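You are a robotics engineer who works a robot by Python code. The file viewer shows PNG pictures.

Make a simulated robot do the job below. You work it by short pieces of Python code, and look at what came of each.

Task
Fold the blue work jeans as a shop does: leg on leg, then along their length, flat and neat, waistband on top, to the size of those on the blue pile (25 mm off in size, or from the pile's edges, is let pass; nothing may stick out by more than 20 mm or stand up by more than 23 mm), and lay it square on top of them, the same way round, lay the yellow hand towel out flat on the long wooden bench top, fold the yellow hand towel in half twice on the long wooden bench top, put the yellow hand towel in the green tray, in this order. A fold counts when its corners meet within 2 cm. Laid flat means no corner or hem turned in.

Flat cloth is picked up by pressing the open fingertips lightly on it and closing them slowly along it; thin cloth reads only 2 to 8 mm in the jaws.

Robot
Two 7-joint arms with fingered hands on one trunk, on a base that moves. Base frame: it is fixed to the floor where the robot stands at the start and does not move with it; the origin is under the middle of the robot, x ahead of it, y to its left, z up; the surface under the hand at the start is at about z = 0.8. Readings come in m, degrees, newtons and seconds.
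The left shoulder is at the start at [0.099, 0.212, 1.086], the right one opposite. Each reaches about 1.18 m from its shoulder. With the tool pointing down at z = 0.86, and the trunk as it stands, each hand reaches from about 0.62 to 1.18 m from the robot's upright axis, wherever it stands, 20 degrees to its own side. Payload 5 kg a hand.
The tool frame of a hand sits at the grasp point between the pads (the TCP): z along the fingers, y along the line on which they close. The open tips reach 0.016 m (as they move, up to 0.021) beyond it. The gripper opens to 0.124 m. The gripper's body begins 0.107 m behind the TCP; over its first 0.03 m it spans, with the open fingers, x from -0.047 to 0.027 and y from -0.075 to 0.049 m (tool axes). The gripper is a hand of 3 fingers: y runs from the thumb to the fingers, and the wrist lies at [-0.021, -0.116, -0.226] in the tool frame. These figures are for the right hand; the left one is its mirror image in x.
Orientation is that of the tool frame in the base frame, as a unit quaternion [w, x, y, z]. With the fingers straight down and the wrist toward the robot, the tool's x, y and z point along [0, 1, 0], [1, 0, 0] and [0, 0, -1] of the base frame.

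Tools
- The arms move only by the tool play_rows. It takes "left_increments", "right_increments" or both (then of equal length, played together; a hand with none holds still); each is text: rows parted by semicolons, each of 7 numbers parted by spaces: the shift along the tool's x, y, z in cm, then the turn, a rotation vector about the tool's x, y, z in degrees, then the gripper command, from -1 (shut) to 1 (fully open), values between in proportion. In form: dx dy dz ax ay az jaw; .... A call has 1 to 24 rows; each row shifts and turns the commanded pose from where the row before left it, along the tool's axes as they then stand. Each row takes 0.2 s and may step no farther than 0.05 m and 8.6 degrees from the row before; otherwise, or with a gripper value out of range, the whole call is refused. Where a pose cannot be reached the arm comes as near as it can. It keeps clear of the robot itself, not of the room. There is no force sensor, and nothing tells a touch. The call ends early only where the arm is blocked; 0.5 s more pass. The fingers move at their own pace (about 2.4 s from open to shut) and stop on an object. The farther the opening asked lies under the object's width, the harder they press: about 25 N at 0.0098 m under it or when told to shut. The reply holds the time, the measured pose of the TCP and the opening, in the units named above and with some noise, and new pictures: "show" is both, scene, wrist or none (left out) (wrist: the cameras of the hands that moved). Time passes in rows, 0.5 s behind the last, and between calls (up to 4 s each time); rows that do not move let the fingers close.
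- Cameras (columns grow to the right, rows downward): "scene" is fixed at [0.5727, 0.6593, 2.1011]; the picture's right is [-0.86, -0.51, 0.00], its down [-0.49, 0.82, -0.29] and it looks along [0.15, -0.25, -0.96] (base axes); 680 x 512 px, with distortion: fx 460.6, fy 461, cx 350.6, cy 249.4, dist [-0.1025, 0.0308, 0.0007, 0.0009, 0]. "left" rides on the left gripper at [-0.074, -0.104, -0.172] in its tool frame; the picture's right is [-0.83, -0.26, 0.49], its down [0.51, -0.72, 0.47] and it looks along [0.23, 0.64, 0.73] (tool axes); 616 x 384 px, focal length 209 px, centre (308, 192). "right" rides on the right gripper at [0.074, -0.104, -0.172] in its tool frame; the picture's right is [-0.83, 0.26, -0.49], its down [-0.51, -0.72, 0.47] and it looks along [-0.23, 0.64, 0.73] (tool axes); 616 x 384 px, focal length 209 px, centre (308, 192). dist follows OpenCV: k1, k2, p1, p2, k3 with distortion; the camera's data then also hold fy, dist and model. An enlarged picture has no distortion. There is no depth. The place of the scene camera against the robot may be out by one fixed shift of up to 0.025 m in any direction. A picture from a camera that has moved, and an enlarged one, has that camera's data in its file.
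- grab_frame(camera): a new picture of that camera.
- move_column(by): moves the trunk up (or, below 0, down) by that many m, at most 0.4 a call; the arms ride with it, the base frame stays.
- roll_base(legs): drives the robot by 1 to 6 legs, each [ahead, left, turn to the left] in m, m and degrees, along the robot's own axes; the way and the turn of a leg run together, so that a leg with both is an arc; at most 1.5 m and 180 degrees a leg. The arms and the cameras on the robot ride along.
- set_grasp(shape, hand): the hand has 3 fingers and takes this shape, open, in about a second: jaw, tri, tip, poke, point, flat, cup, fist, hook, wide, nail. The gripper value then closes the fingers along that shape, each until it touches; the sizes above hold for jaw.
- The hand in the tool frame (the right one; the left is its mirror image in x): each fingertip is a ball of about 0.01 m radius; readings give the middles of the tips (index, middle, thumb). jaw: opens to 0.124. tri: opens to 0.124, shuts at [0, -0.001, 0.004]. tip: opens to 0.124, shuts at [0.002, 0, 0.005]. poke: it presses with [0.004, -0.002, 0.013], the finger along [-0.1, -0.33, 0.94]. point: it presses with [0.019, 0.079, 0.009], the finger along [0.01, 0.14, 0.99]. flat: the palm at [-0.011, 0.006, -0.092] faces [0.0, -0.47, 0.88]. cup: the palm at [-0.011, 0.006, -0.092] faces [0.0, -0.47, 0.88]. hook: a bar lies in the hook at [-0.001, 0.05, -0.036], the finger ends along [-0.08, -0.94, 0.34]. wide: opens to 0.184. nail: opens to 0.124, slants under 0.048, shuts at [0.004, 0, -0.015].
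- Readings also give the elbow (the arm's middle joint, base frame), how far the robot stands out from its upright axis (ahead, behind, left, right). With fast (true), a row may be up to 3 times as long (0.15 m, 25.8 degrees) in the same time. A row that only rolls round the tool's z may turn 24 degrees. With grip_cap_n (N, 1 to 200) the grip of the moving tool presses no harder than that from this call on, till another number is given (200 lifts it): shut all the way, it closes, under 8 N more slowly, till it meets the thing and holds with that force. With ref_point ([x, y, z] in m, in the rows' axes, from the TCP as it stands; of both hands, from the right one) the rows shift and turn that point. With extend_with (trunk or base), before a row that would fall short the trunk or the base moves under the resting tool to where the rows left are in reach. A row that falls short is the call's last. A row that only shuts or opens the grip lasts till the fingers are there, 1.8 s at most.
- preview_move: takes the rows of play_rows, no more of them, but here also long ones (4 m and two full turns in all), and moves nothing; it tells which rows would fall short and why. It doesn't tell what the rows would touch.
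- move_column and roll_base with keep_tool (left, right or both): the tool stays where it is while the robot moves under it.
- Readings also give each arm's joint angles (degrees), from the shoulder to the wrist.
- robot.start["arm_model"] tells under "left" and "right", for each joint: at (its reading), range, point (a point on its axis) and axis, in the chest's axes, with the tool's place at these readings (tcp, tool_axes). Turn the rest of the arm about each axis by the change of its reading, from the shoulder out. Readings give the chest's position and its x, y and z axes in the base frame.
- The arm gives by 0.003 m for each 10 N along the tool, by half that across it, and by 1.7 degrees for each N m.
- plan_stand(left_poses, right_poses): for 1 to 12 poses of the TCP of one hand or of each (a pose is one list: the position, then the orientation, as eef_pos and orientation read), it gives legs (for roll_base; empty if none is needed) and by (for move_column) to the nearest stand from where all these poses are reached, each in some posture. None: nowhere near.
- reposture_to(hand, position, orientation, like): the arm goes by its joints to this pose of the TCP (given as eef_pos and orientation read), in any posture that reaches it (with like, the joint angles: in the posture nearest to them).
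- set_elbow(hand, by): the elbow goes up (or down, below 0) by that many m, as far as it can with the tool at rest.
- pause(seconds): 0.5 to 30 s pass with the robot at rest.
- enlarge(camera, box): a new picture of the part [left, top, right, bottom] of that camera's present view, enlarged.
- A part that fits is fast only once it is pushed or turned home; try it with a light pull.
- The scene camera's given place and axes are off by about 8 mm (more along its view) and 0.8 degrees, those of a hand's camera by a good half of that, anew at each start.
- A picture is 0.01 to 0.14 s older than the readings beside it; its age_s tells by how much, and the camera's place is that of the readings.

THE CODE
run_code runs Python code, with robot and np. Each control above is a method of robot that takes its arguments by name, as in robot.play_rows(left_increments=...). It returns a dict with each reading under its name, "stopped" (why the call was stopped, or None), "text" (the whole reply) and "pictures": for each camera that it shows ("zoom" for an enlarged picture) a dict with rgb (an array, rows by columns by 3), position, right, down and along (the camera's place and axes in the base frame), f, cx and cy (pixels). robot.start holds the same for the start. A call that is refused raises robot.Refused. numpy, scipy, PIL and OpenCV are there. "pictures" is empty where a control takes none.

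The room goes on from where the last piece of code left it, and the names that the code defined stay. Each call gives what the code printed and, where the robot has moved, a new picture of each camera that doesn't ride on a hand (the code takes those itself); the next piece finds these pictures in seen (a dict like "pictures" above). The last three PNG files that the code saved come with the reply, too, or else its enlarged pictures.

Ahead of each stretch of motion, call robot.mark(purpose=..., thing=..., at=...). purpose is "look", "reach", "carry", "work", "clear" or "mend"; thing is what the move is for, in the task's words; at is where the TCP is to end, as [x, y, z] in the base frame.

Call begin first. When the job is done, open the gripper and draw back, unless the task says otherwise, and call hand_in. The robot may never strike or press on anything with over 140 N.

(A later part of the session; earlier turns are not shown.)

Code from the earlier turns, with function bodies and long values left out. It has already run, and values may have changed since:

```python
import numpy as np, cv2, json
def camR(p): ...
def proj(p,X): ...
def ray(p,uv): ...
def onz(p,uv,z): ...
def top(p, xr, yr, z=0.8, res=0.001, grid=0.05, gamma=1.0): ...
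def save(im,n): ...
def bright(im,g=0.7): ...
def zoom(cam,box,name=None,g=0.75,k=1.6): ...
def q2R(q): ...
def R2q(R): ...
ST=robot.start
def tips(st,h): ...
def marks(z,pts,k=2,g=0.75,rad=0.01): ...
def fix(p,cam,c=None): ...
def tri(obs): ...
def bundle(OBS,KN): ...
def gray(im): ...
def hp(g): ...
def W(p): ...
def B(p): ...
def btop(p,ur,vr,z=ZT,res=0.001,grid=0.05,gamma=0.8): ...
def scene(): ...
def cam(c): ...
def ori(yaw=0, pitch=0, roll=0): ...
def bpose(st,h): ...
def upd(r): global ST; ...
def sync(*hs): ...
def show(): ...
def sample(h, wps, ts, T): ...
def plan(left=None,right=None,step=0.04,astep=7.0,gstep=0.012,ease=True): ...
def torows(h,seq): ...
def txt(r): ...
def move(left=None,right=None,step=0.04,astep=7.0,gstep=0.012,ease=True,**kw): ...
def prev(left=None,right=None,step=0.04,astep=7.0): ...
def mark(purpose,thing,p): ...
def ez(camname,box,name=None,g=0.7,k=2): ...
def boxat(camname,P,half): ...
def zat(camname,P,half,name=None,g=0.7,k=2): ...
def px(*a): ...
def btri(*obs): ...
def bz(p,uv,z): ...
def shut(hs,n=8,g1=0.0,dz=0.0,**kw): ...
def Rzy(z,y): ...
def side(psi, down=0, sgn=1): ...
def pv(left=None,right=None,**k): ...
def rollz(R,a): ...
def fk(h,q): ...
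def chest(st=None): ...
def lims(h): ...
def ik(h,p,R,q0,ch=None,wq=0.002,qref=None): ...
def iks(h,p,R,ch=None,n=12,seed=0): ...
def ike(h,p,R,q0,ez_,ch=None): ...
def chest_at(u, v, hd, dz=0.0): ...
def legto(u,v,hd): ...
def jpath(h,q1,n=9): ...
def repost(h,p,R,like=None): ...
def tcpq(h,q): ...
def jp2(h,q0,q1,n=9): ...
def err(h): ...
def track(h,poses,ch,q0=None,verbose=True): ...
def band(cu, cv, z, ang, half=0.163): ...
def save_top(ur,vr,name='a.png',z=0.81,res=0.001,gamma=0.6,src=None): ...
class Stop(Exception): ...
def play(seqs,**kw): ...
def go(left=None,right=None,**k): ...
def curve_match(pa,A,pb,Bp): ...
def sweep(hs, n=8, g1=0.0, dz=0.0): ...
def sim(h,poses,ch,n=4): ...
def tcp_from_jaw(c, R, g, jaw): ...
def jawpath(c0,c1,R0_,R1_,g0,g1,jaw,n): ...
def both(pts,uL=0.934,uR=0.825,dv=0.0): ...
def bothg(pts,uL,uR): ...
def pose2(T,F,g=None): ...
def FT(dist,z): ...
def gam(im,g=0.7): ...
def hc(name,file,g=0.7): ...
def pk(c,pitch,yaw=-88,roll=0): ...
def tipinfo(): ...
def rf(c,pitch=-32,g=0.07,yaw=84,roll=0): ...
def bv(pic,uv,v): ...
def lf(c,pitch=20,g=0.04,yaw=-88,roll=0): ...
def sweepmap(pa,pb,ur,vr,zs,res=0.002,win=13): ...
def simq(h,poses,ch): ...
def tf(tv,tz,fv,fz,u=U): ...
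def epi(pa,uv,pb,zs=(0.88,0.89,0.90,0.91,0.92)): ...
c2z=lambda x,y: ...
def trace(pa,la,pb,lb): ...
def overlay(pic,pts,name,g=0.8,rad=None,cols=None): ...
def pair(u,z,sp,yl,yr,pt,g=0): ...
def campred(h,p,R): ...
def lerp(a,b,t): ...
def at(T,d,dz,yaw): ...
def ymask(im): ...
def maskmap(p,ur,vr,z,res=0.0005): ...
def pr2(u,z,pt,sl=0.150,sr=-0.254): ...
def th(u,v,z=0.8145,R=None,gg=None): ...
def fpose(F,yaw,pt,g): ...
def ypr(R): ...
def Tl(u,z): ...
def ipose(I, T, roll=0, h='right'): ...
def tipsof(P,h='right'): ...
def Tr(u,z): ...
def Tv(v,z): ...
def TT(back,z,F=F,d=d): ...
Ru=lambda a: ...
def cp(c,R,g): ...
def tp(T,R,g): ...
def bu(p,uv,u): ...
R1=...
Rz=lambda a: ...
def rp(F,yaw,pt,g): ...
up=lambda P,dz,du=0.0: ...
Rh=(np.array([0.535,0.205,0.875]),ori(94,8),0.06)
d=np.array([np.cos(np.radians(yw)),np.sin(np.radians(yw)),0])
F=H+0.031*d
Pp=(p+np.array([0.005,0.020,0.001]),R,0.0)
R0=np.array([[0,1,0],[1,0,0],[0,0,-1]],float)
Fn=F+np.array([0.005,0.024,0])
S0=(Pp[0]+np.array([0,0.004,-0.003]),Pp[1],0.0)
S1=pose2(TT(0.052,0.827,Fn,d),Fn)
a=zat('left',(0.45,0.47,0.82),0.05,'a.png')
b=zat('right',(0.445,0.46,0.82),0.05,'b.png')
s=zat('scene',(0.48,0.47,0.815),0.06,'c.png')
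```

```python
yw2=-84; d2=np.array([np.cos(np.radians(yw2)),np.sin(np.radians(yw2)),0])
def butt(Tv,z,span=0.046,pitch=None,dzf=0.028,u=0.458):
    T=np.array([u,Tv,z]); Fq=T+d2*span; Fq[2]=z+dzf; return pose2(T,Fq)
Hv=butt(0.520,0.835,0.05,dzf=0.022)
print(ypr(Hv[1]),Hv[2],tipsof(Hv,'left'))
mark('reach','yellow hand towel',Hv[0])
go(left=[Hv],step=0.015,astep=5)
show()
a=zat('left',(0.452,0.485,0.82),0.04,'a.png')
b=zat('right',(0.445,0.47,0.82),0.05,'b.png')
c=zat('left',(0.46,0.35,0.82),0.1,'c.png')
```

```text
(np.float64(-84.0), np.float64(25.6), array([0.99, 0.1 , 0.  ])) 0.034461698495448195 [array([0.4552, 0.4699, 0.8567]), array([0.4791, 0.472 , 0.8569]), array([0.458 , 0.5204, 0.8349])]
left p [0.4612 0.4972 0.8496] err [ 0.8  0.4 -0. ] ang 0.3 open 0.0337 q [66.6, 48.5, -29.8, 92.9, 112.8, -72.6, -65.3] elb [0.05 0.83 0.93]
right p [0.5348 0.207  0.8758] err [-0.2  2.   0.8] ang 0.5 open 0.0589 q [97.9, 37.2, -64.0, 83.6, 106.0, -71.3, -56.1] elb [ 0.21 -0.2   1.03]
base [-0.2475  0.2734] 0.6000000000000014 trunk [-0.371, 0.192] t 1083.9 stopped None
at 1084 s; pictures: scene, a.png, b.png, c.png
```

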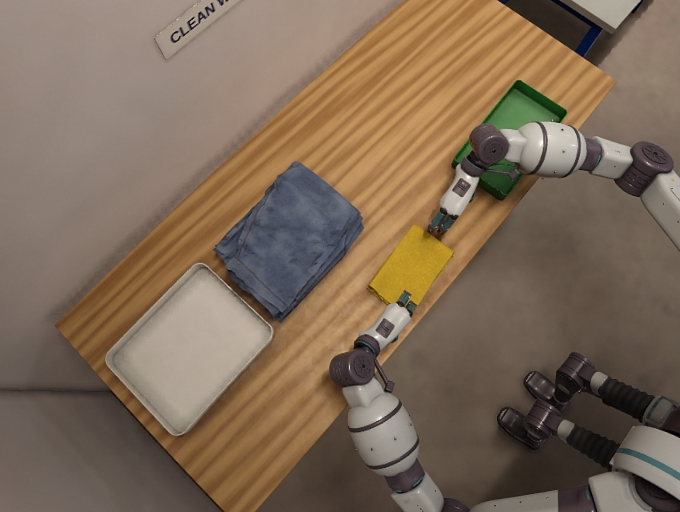

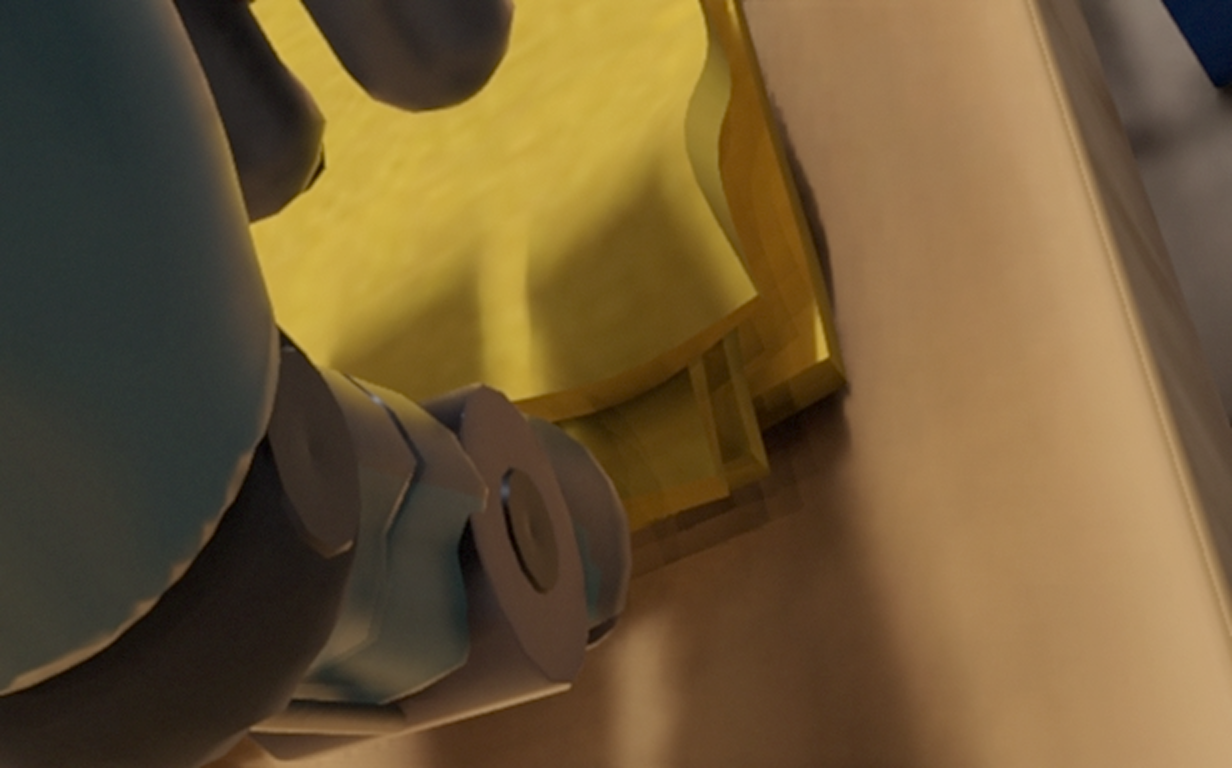

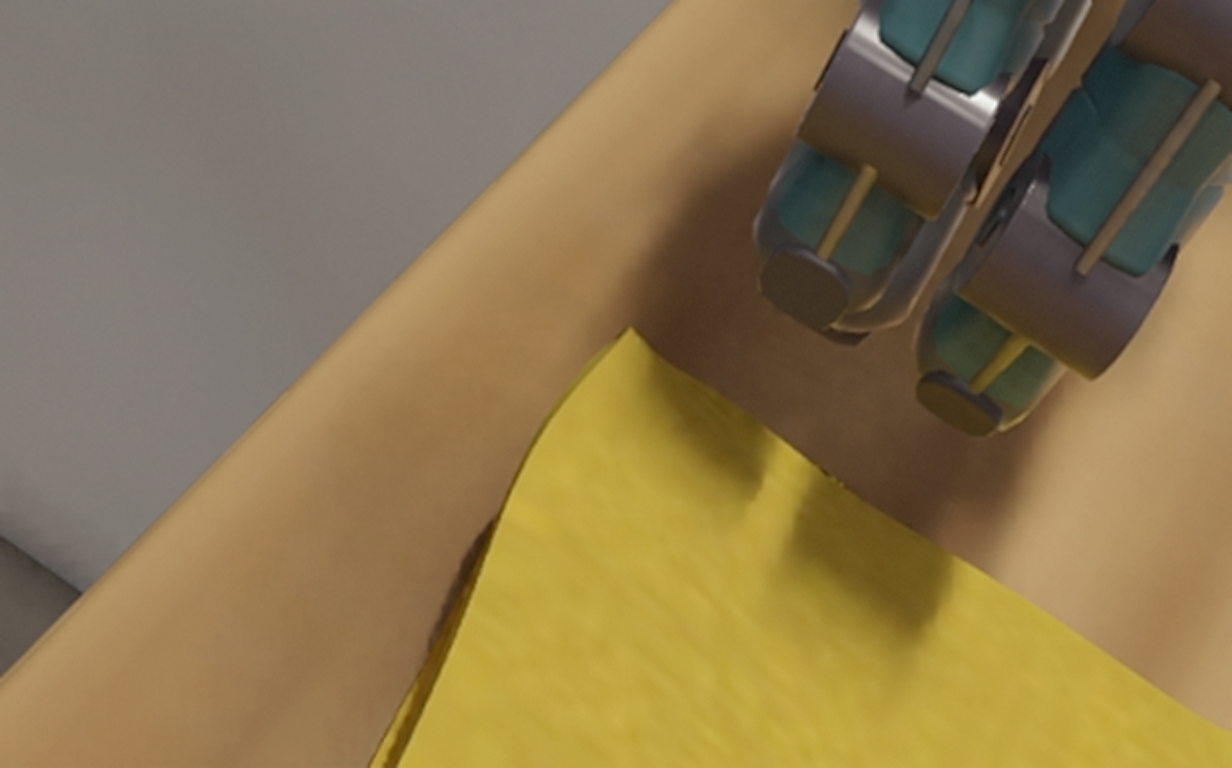

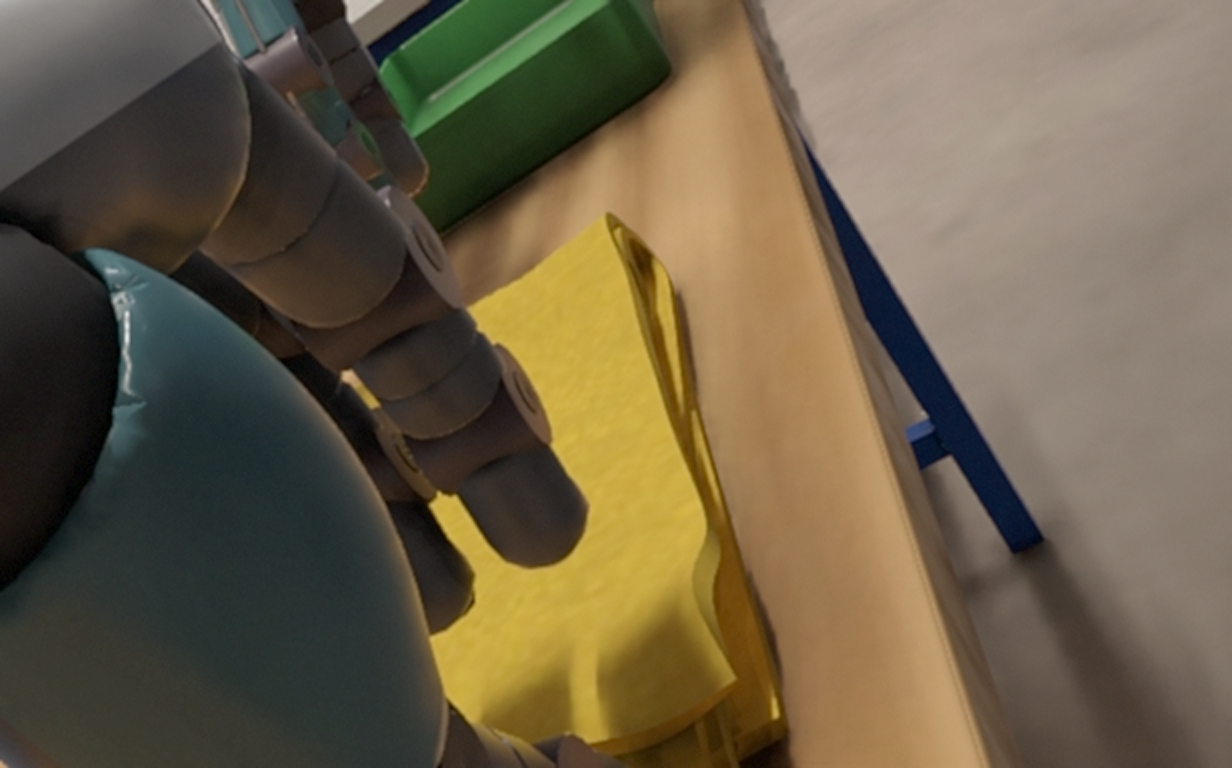

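```python
print('L4',btri((a,(755,295)),(b,(633,327))))
for n,uv,z in [('L1',(846,385),0.801),('L2',(768,472),0.8055),('L3',(729,496),0.810),('L4',(755,295),0.823)]:
    print(n,bz(a,uv,z).round(4))
print('L4 edge',bz(a,(600,387),0.822).round(4),'L3 edge',bz(a,(640,527),0.810).round(4))
s=zat('scene',(0.52,0.38,0.815),0.16,'c.png')
```

```text
L4 (array([0.4379, 0.4823, 0.8216]), [array([-24.,   9.]), array([-18.,  -6.])])
L1 [0.4355 0.4766 0.801 ]
L2 [0.4436 0.4891 0.8055]
L3 [0.446 0.495 0.81 ]
L4 [0.4345 0.4845 0.823 ]
L4 edge [0.4536 0.4861 0.822 ] L3 edge [0.4564 0.494  0.81  ]
at 1084 s; pictures: c.png
```

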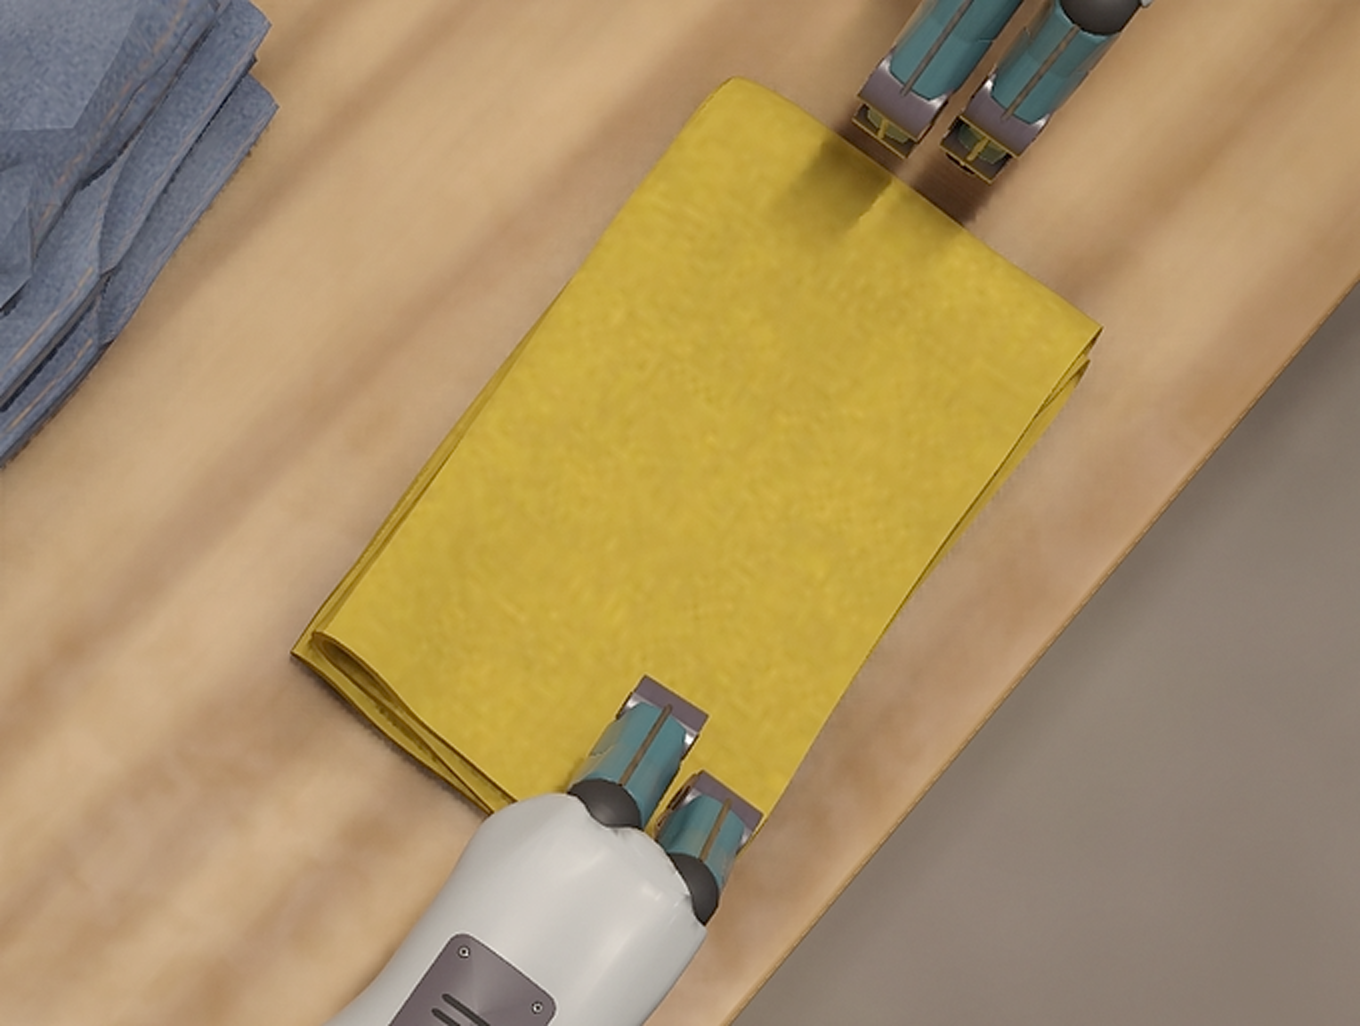

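```python
Bt0=butt(0.509,0.8148,0.046,dzf=0.018,u=0.457); Bt1=butt(0.4925,0.8148,0.046,dzf=0.018,u=0.4545)
Rp=fpose(np.array([0.492,0.315,0.8265]),95,3,0.06)
print(ypr(Bt0[1]),tipsof(Rp,'right'))
mark('work','yellow hand towel',Bt1[0])
go(left=[up(Bt0,0.012),Bt0],right=[up(Rp,0.02),Rp],step=0.012)
print([B(t).round(4) for t in tips(ST,'left')],[B(t).round(4) for t in tips(ST,'right')])
go(left=[Bt1],step=0.003)
print([B(t).round(4) for t in tips(ST,'left')])
a=zat('left',(0.452,0.475,0.82),0.04,'a.png')
b=zat('right',(0.445,0.44,0.82),0.06,'b.png')
c=zat('left',(0.46,0.39,0.82),0.08,'c.png')
```

```text
(np.float64(-84.0), np.float64(23.5), array([0.99, 0.1 , 0.  ])) [array([0.4841, 0.3138, 0.8265]), array([0.5079, 0.3164, 0.8265]), array([0.499 , 0.2348, 0.8243])]
[array([0.4523, 0.4625, 0.8337]), array([0.4769, 0.4641, 0.834 ]), array([0.4546, 0.5082, 0.8146])] [array([0.4865, 0.3156, 0.8275]), array([0.5082, 0.3183, 0.8267]), array([0.501 , 0.2369, 0.8247])]
[array([0.4509, 0.4477, 0.8324]), array([0.4755, 0.4492, 0.8327]), array([0.4546, 0.4934, 0.8125])]
at 1088 s; pictures: scene, a.png, b.png, c.png
```

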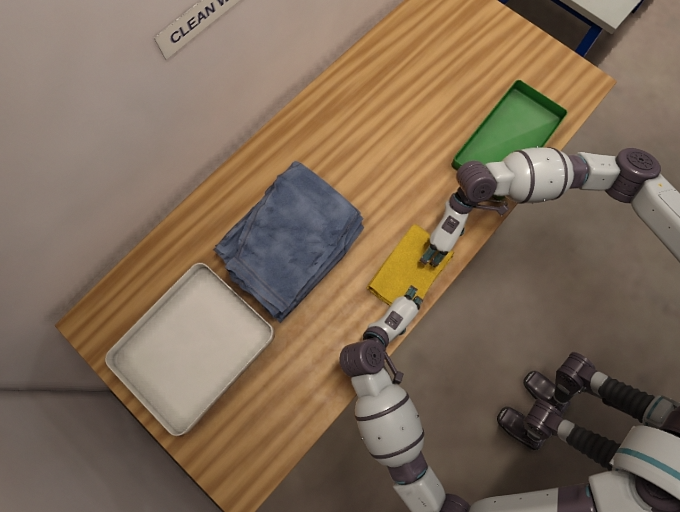

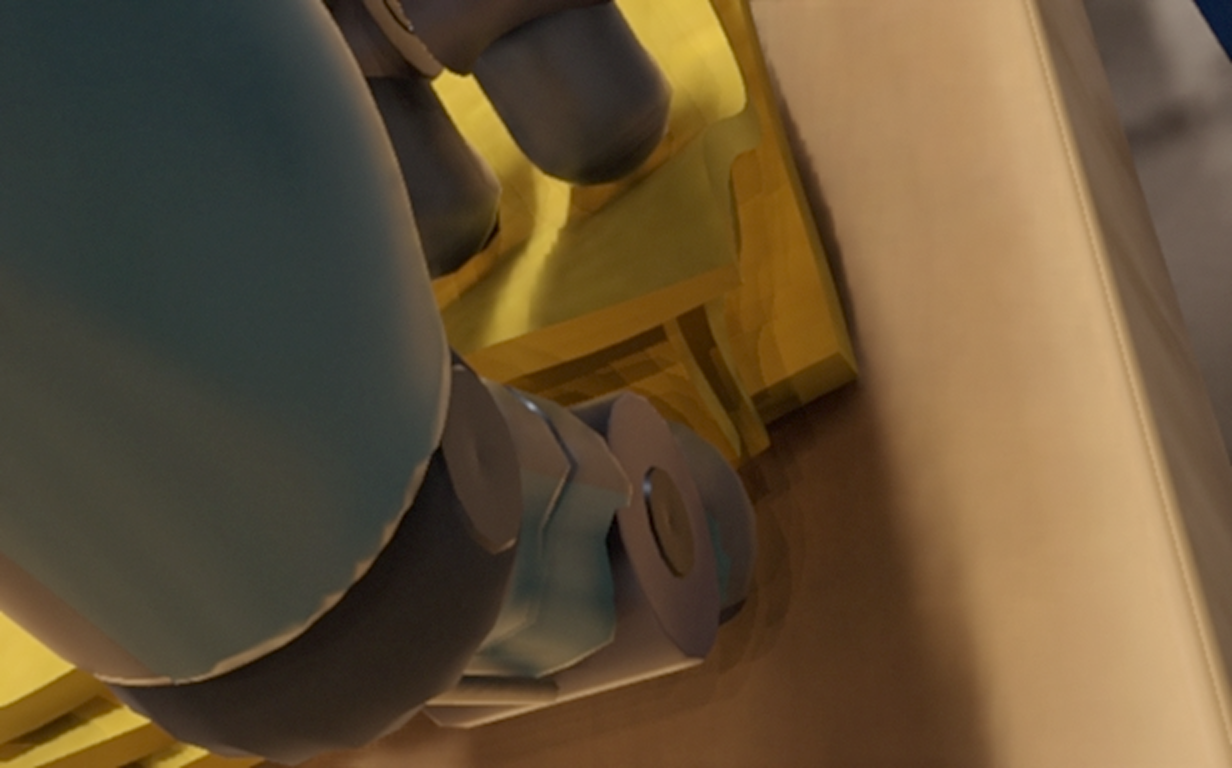

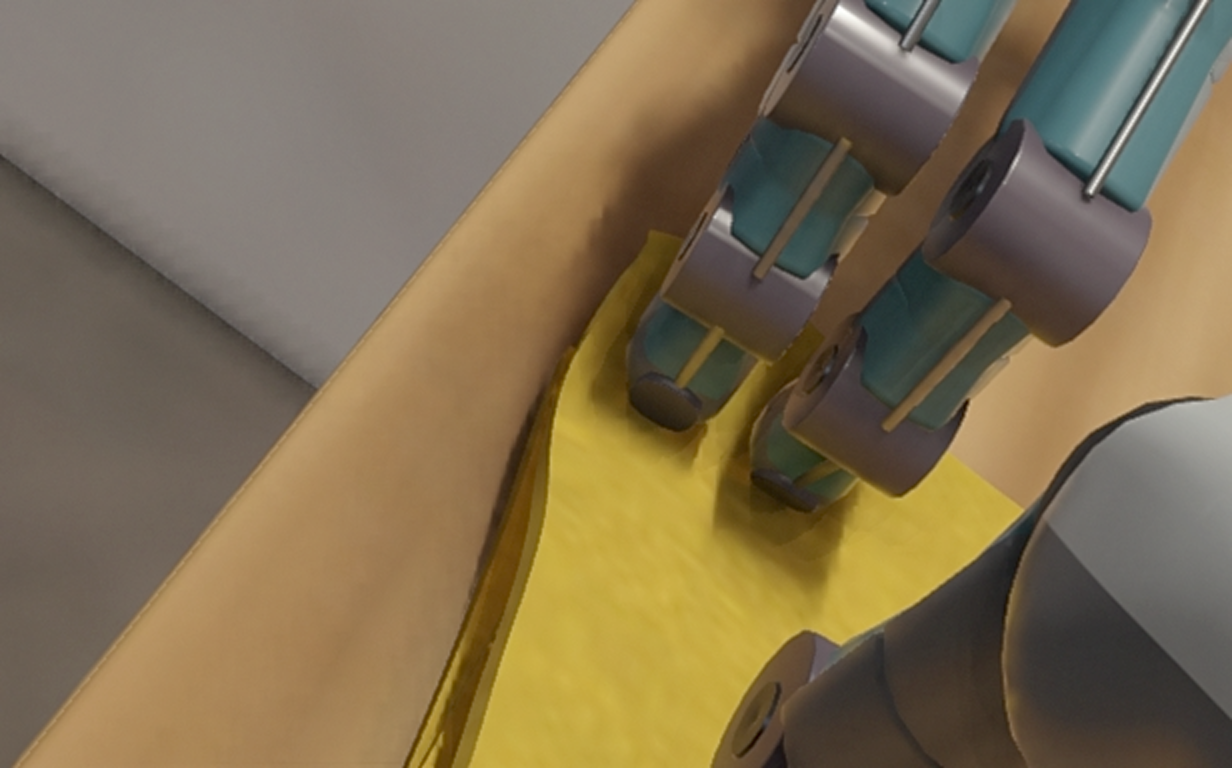

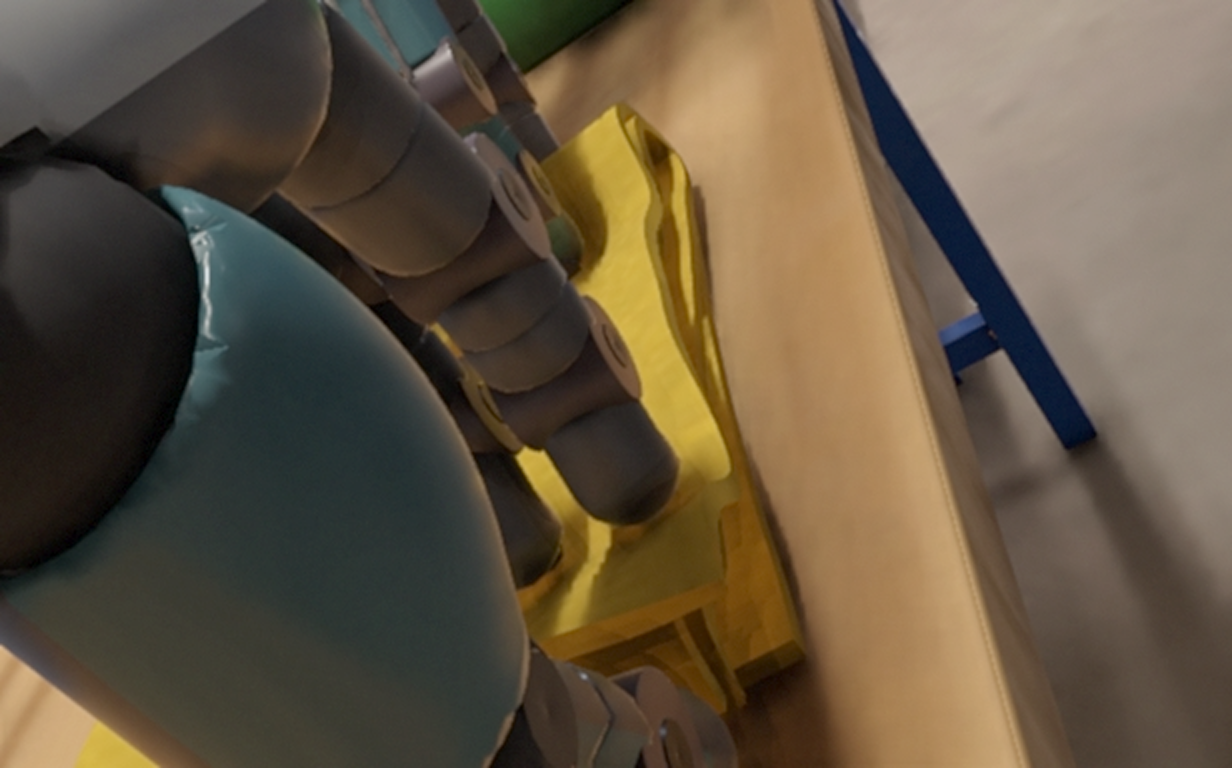

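```python
print('L4',btri((a,(730,262)),(b,(652,230))))
for n,uv,z in [('L1',(858,375),0.801),('L2',(770,447),0.802),('L3',(742,465),0.805)]:
    print(n,bz(a,uv,z).round(4),bz(a,uv,z+0.004).round(4))
print(B(a['position']))
a2=zat('left',(0.445,0.47,0.815),0.02,'a.png',g=0.5)
s=zat('scene',(0.50,0.46,0.815),0.08,'c.png')
```

```text
L4 (array([0.4347, 0.4728, 0.827 ]), [array([-3.,  1.]), array([-2., -0.])])
L1 [0.434  0.4662 0.801 ] [0.4321 0.4708 0.805 ]
L2 [0.4449 0.472  0.802 ] [0.4427 0.4764 0.806 ]
L3 [0.4467 0.4761 0.805 ] [0.4444 0.4805 0.809 ]
[0.3684 0.6259 0.9402]
at 1088 s; pictures: a.png, c.png
```

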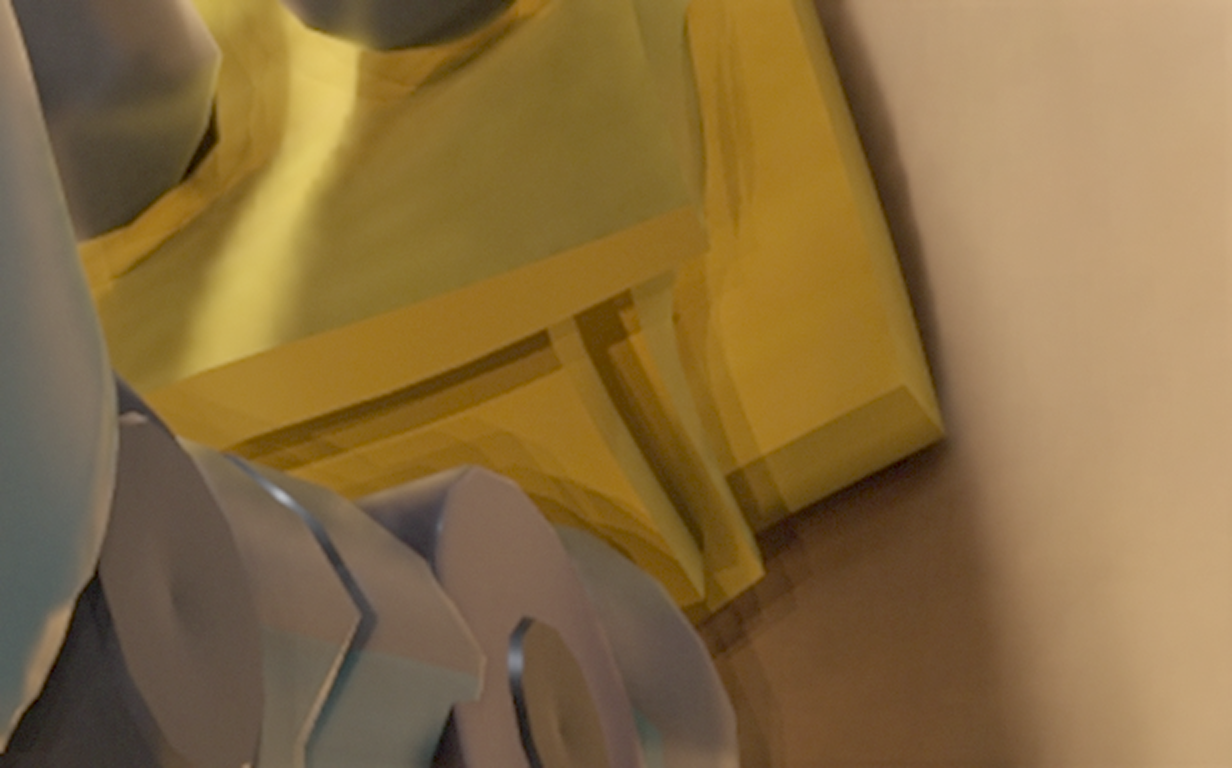

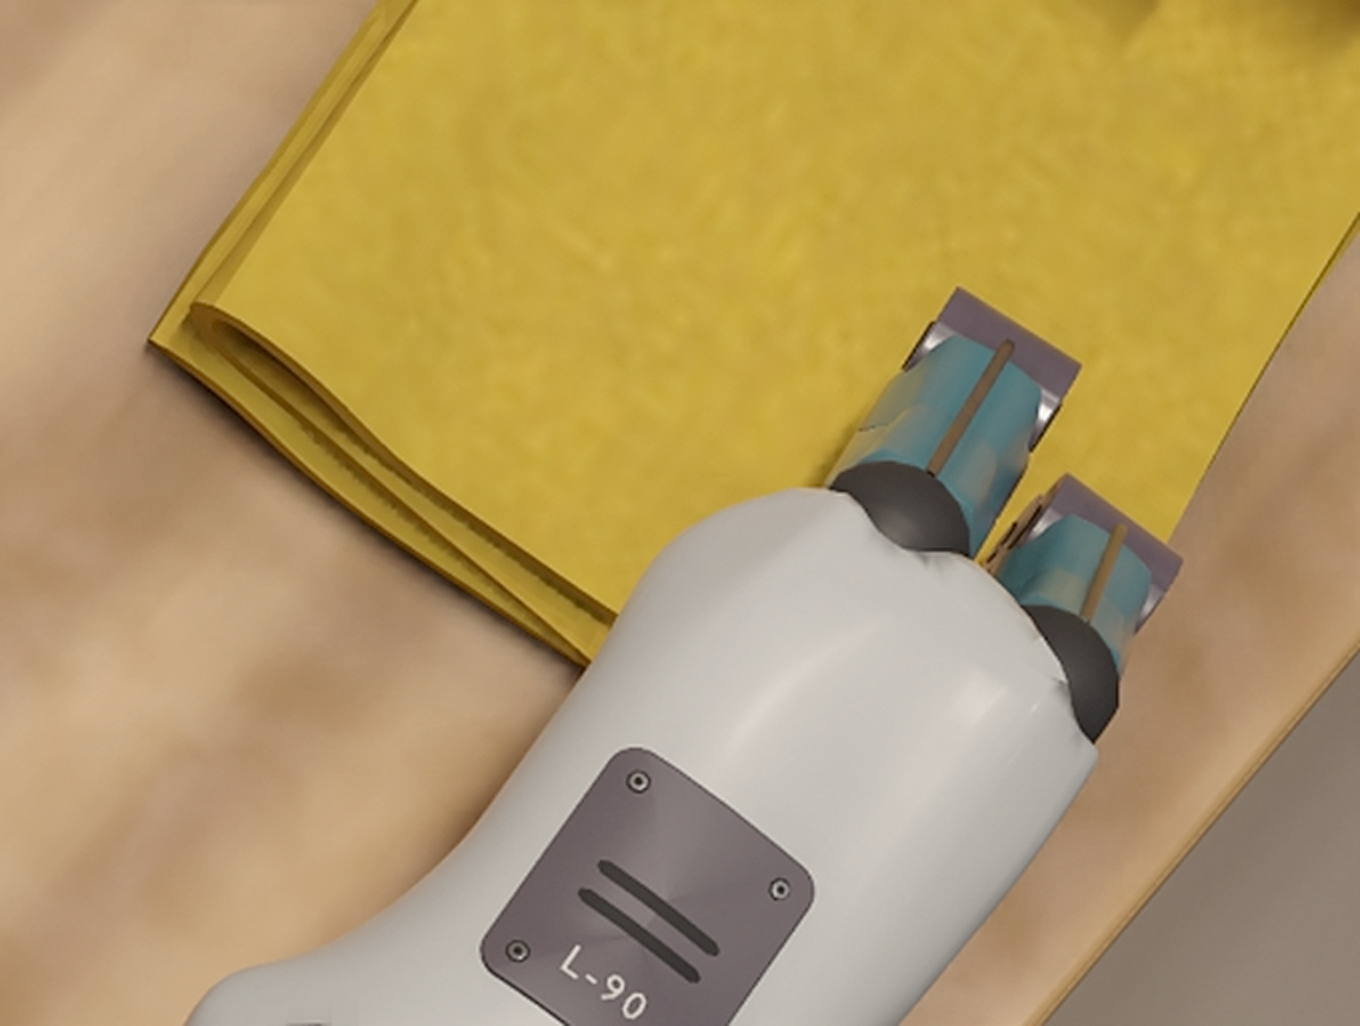

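```python
print('far',bz(s,(190,312),0.833).round(4),bz(s,(148,343),0.8066).round(4))
print('L1 top corner',bz(a2,(906,385),0.8055).round(4),'bot',bz(a2,(943,437),0.801).round(4))
print('L1 from right',btri((a2,(906,385)),(b,(567,349))))
b2=zat('right',(0.46,0.27,0.815),0.05,'b.png')
c=zat('left',(0.445,0.40,0.81),0.045,'c.png',g=0.5)
```

```text
far [0.5782 0.4911 0.833 ] [0.5829 0.4942 0.8066]
L1 top corner [0.4337 0.4668 0.8055] bot [0.434  0.4666 0.801 ]
L1 from right (array([0.4347, 0.4652, 0.8042]), [array([-6.,  2.]), array([-2., -1.])])
at 1088 s; pictures: b.png, c.png
```

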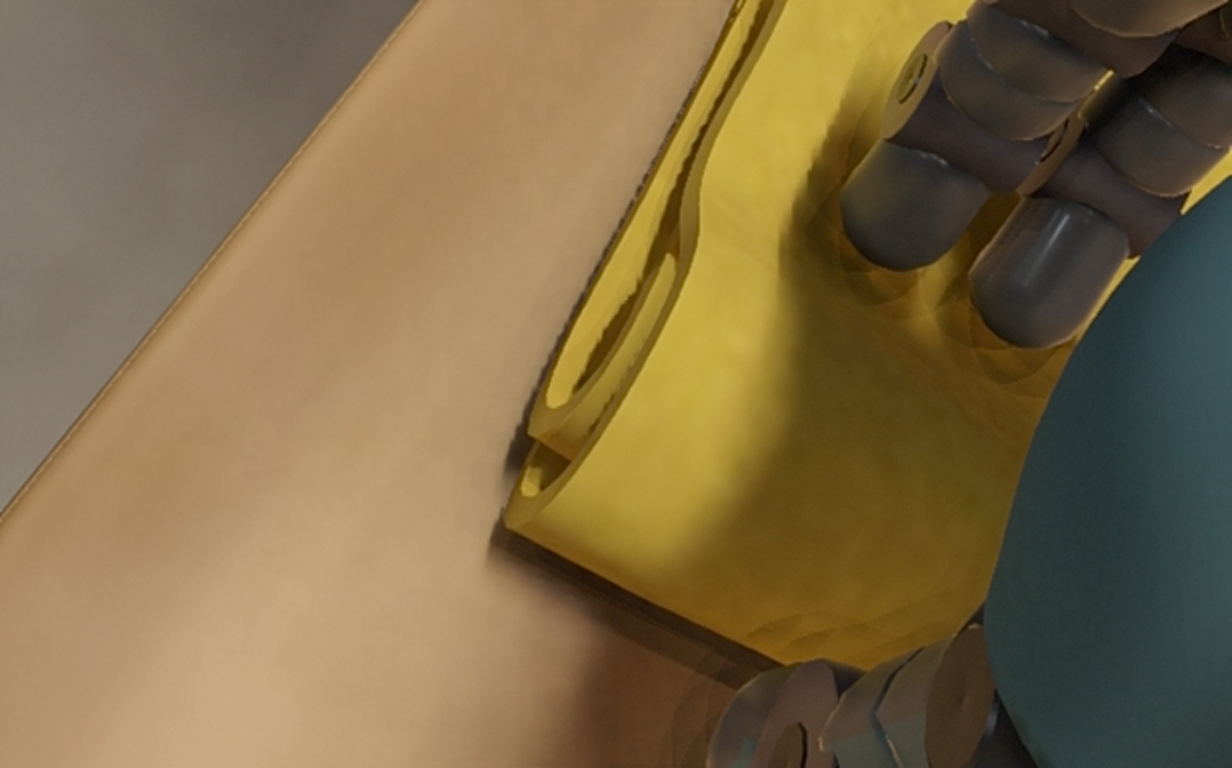

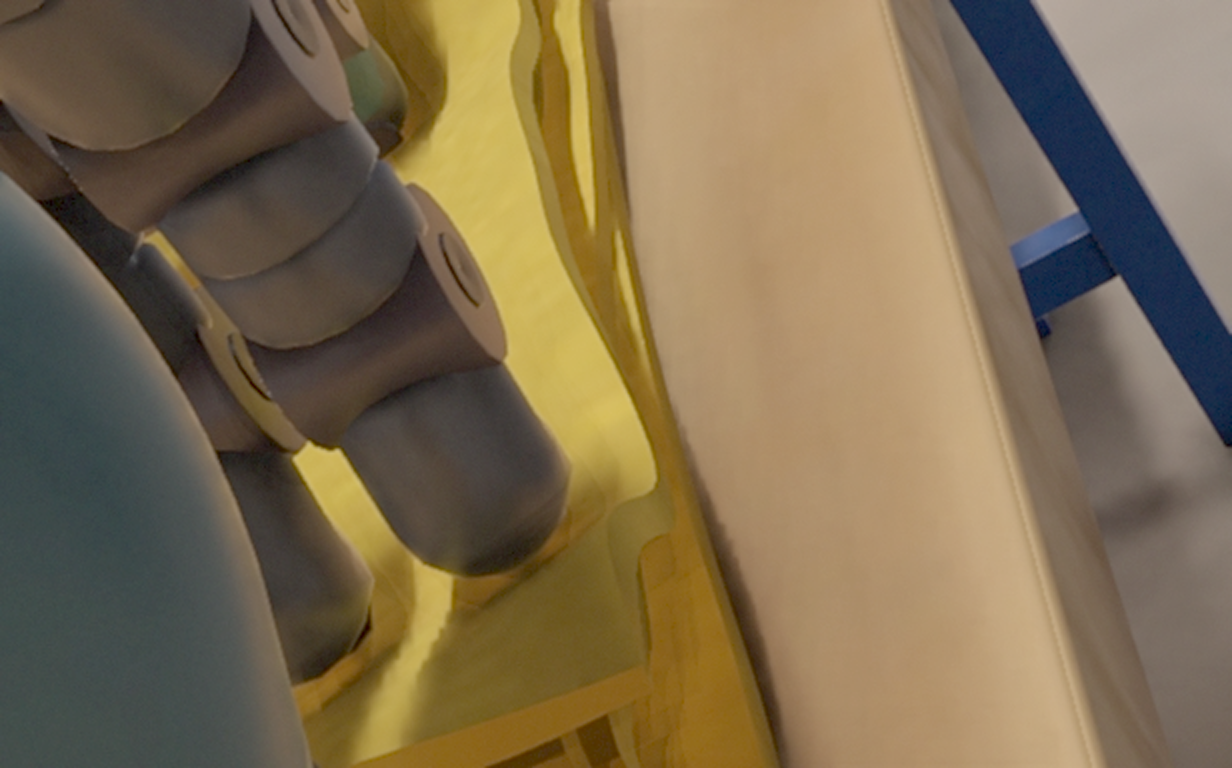

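```python
F=np.array([0.4592,0.4475,0.8262]); d=d2.copy()
E0=pose2(TT(0.058,0.8135,F,d),F)
mark('reach','yellow hand towel',E0[0])
go(left=[E0],step=0.003,gstep=0.004,astep=2)
print([B(t).round(4) for t in tips(ST,'left')])
a=zat('left',(0.448,0.47,0.815),0.03,'a.png',g=0.55)
b=zat('right',(0.445,0.44,0.82),0.05,'b.png')
```

```text
[array([0.4485, 0.4478, 0.826 ]), array([0.4734, 0.4489, 0.8266]), array([0.4531, 0.4989, 0.8149])]
at 1090 s; pictures: scene, a.png, b.png
```

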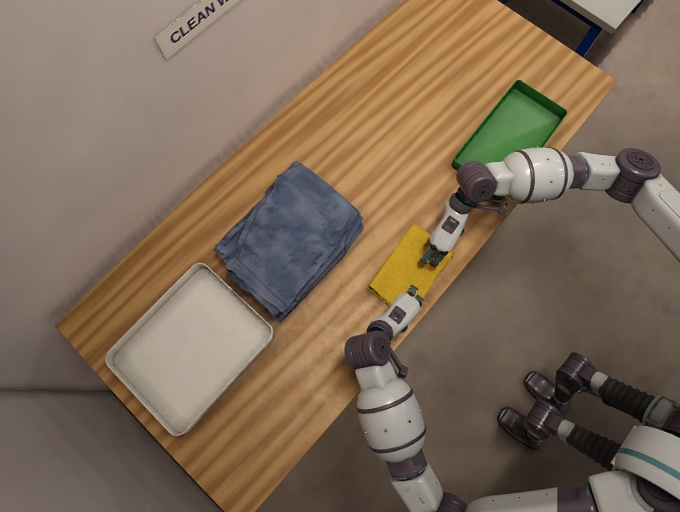

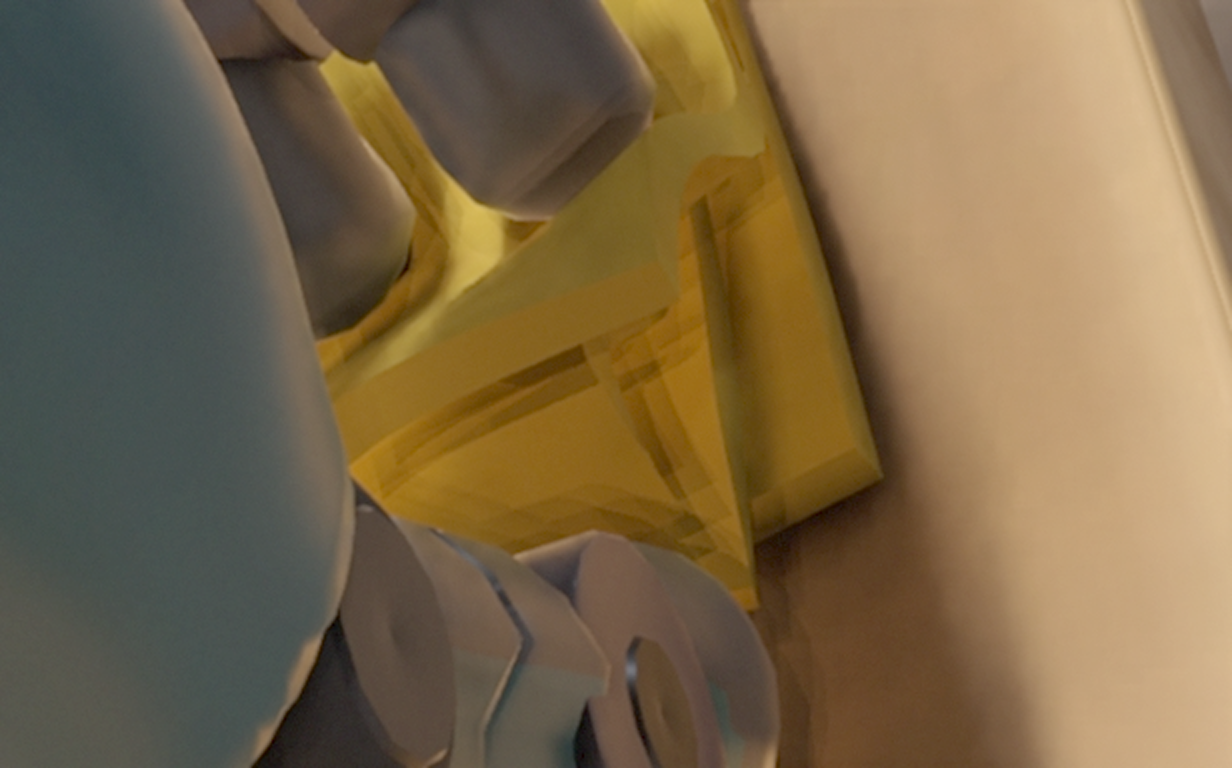

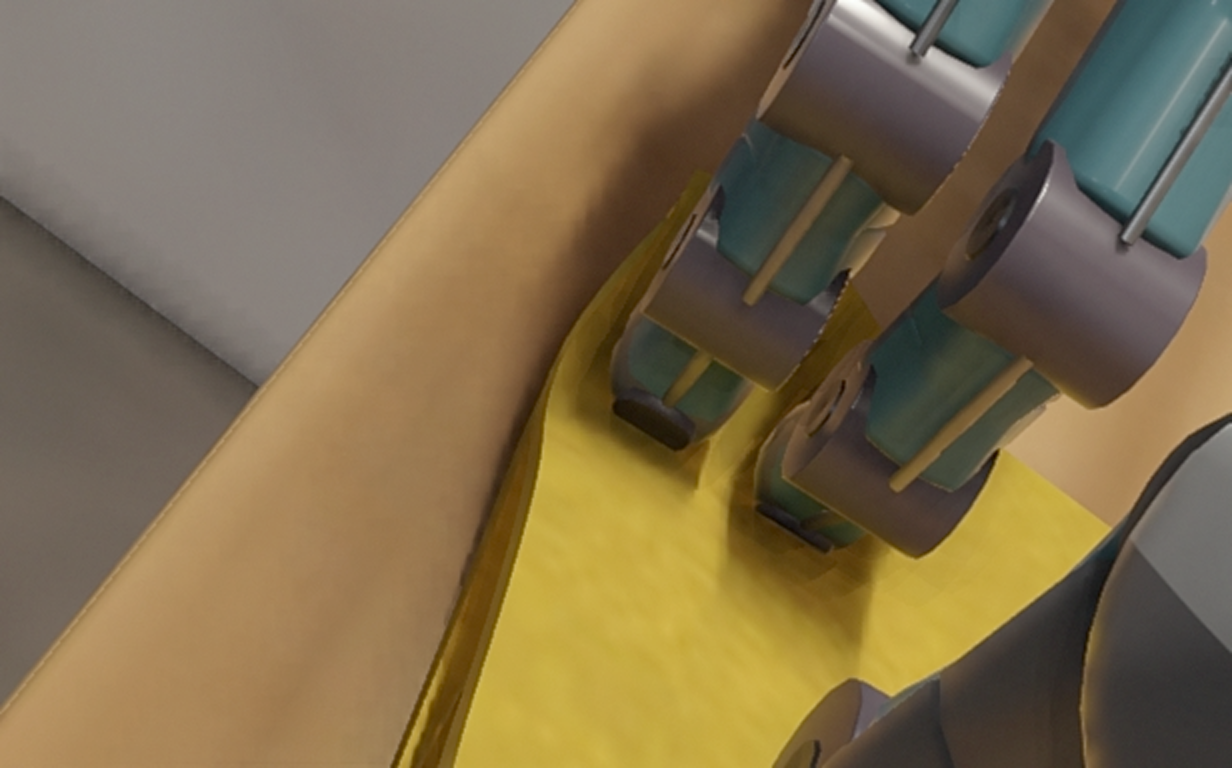

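```python
E1=pose2(TT(0.066,0.8155,F,d),F)
go(left=[E1],step=0.003,gstep=0.004,astep=2)
print([B(t).round(4) for t in tips(ST,'left')])
a=zat('left',(0.448,0.475,0.815),0.03,'a.png',g=0.55)
b=zat('right',(0.445,0.44,0.82),0.05,'b.png')
```

```text
[array([0.4493, 0.4466, 0.8262]), array([0.4736, 0.4491, 0.8269]), array([0.4519, 0.5142, 0.8148])]
at 1091 s; pictures: scene, a.png, b.png
```

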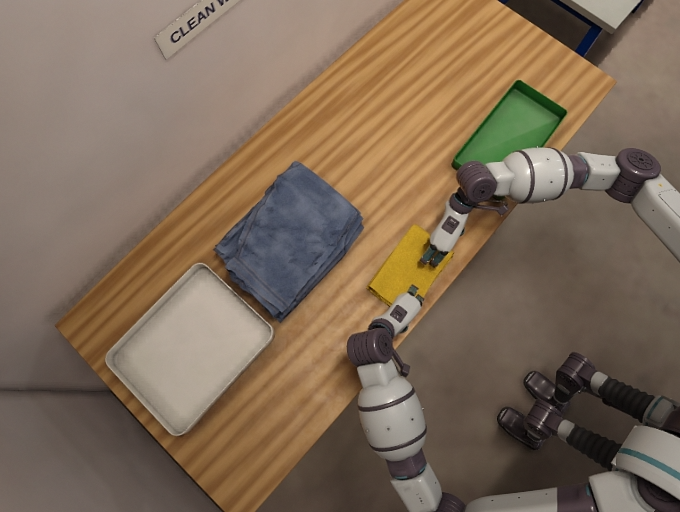

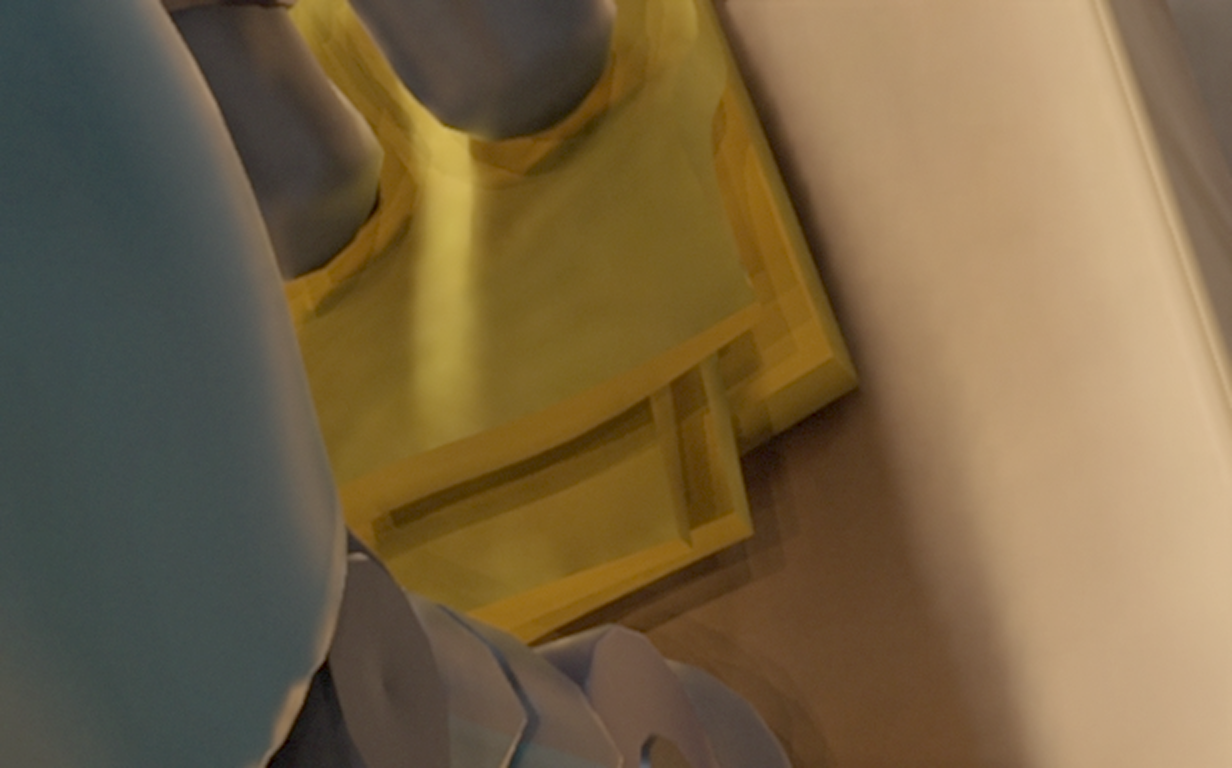

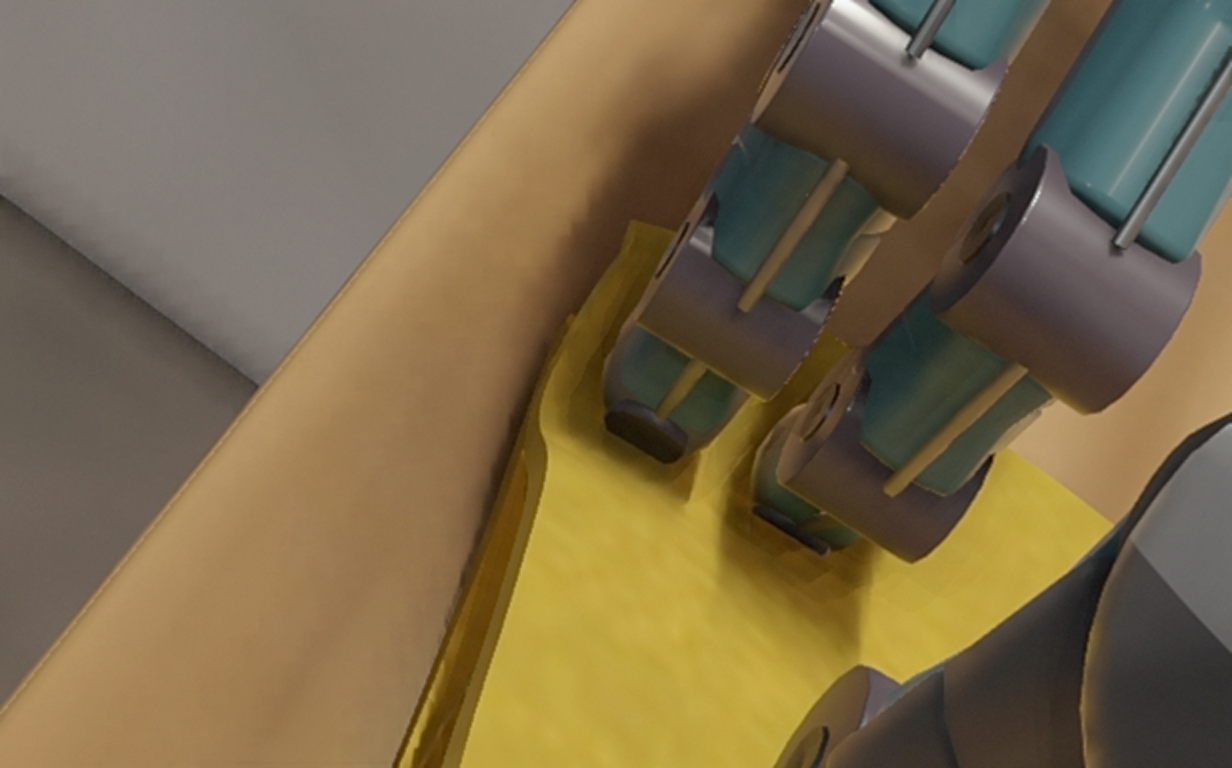

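```python
print('L4',btri((a,(752,296)),(b,(633,220))))
for n,uv,zs in [('L1',(858,385),(0.801,)),('L2',(753,536),(0.803,0.8055,0.808)),('L3',(692,545),(0.807,0.810,0.813))]:
    print(n,[bz(a,uv,z).round(4) for z in zs])
print(B(a['position']))
```

```text
L4 (array([0.4338, 0.476 , 0.8195]), [array([-3.,  1.]), array([-2., -1.])])
L1 [array([0.4337, 0.4729, 0.801 ])]
L2 [array([0.4441, 0.4838, 0.803 ]), array([0.443 , 0.4857, 0.8055]), array([0.4419, 0.4876, 0.808 ])]
L3 [array([0.4475, 0.4853, 0.807 ]), array([0.4461, 0.4876, 0.81  ]), array([0.4447, 0.4898, 0.813 ])]
[0.3696 0.609  0.9699]
at 1091 s; pictures: none, as the robot has not moved
```

```python
E2=pose2(TT(0.054,0.8128,F,d),F); E3=pose2(TT(0.044,0.8140,F,d),F); E4=pose2(TT(0.038,0.8185,F,d),F)
mark('reach','yellow hand towel',E4[0])
go(left=[E2,E3,E4],step=0.003,gstep=0.004,astep=2)
print([B(t).round(4) for t in tips(ST,'left')],ST['left_opening'])
a=zat('left',(0.448,0.468,0.818),0.03,'a.png',g=0.55)
b=zat('right',(0.445,0.44,0.82),0.05,'b.png')
```

```text
[array([0.4505, 0.4509, 0.8272]), array([0.4743, 0.4509, 0.827 ]), array([0.4553, 0.4757, 0.8226])] 0.0188
at 1094 s; pictures: scene, a.png, b.png
```

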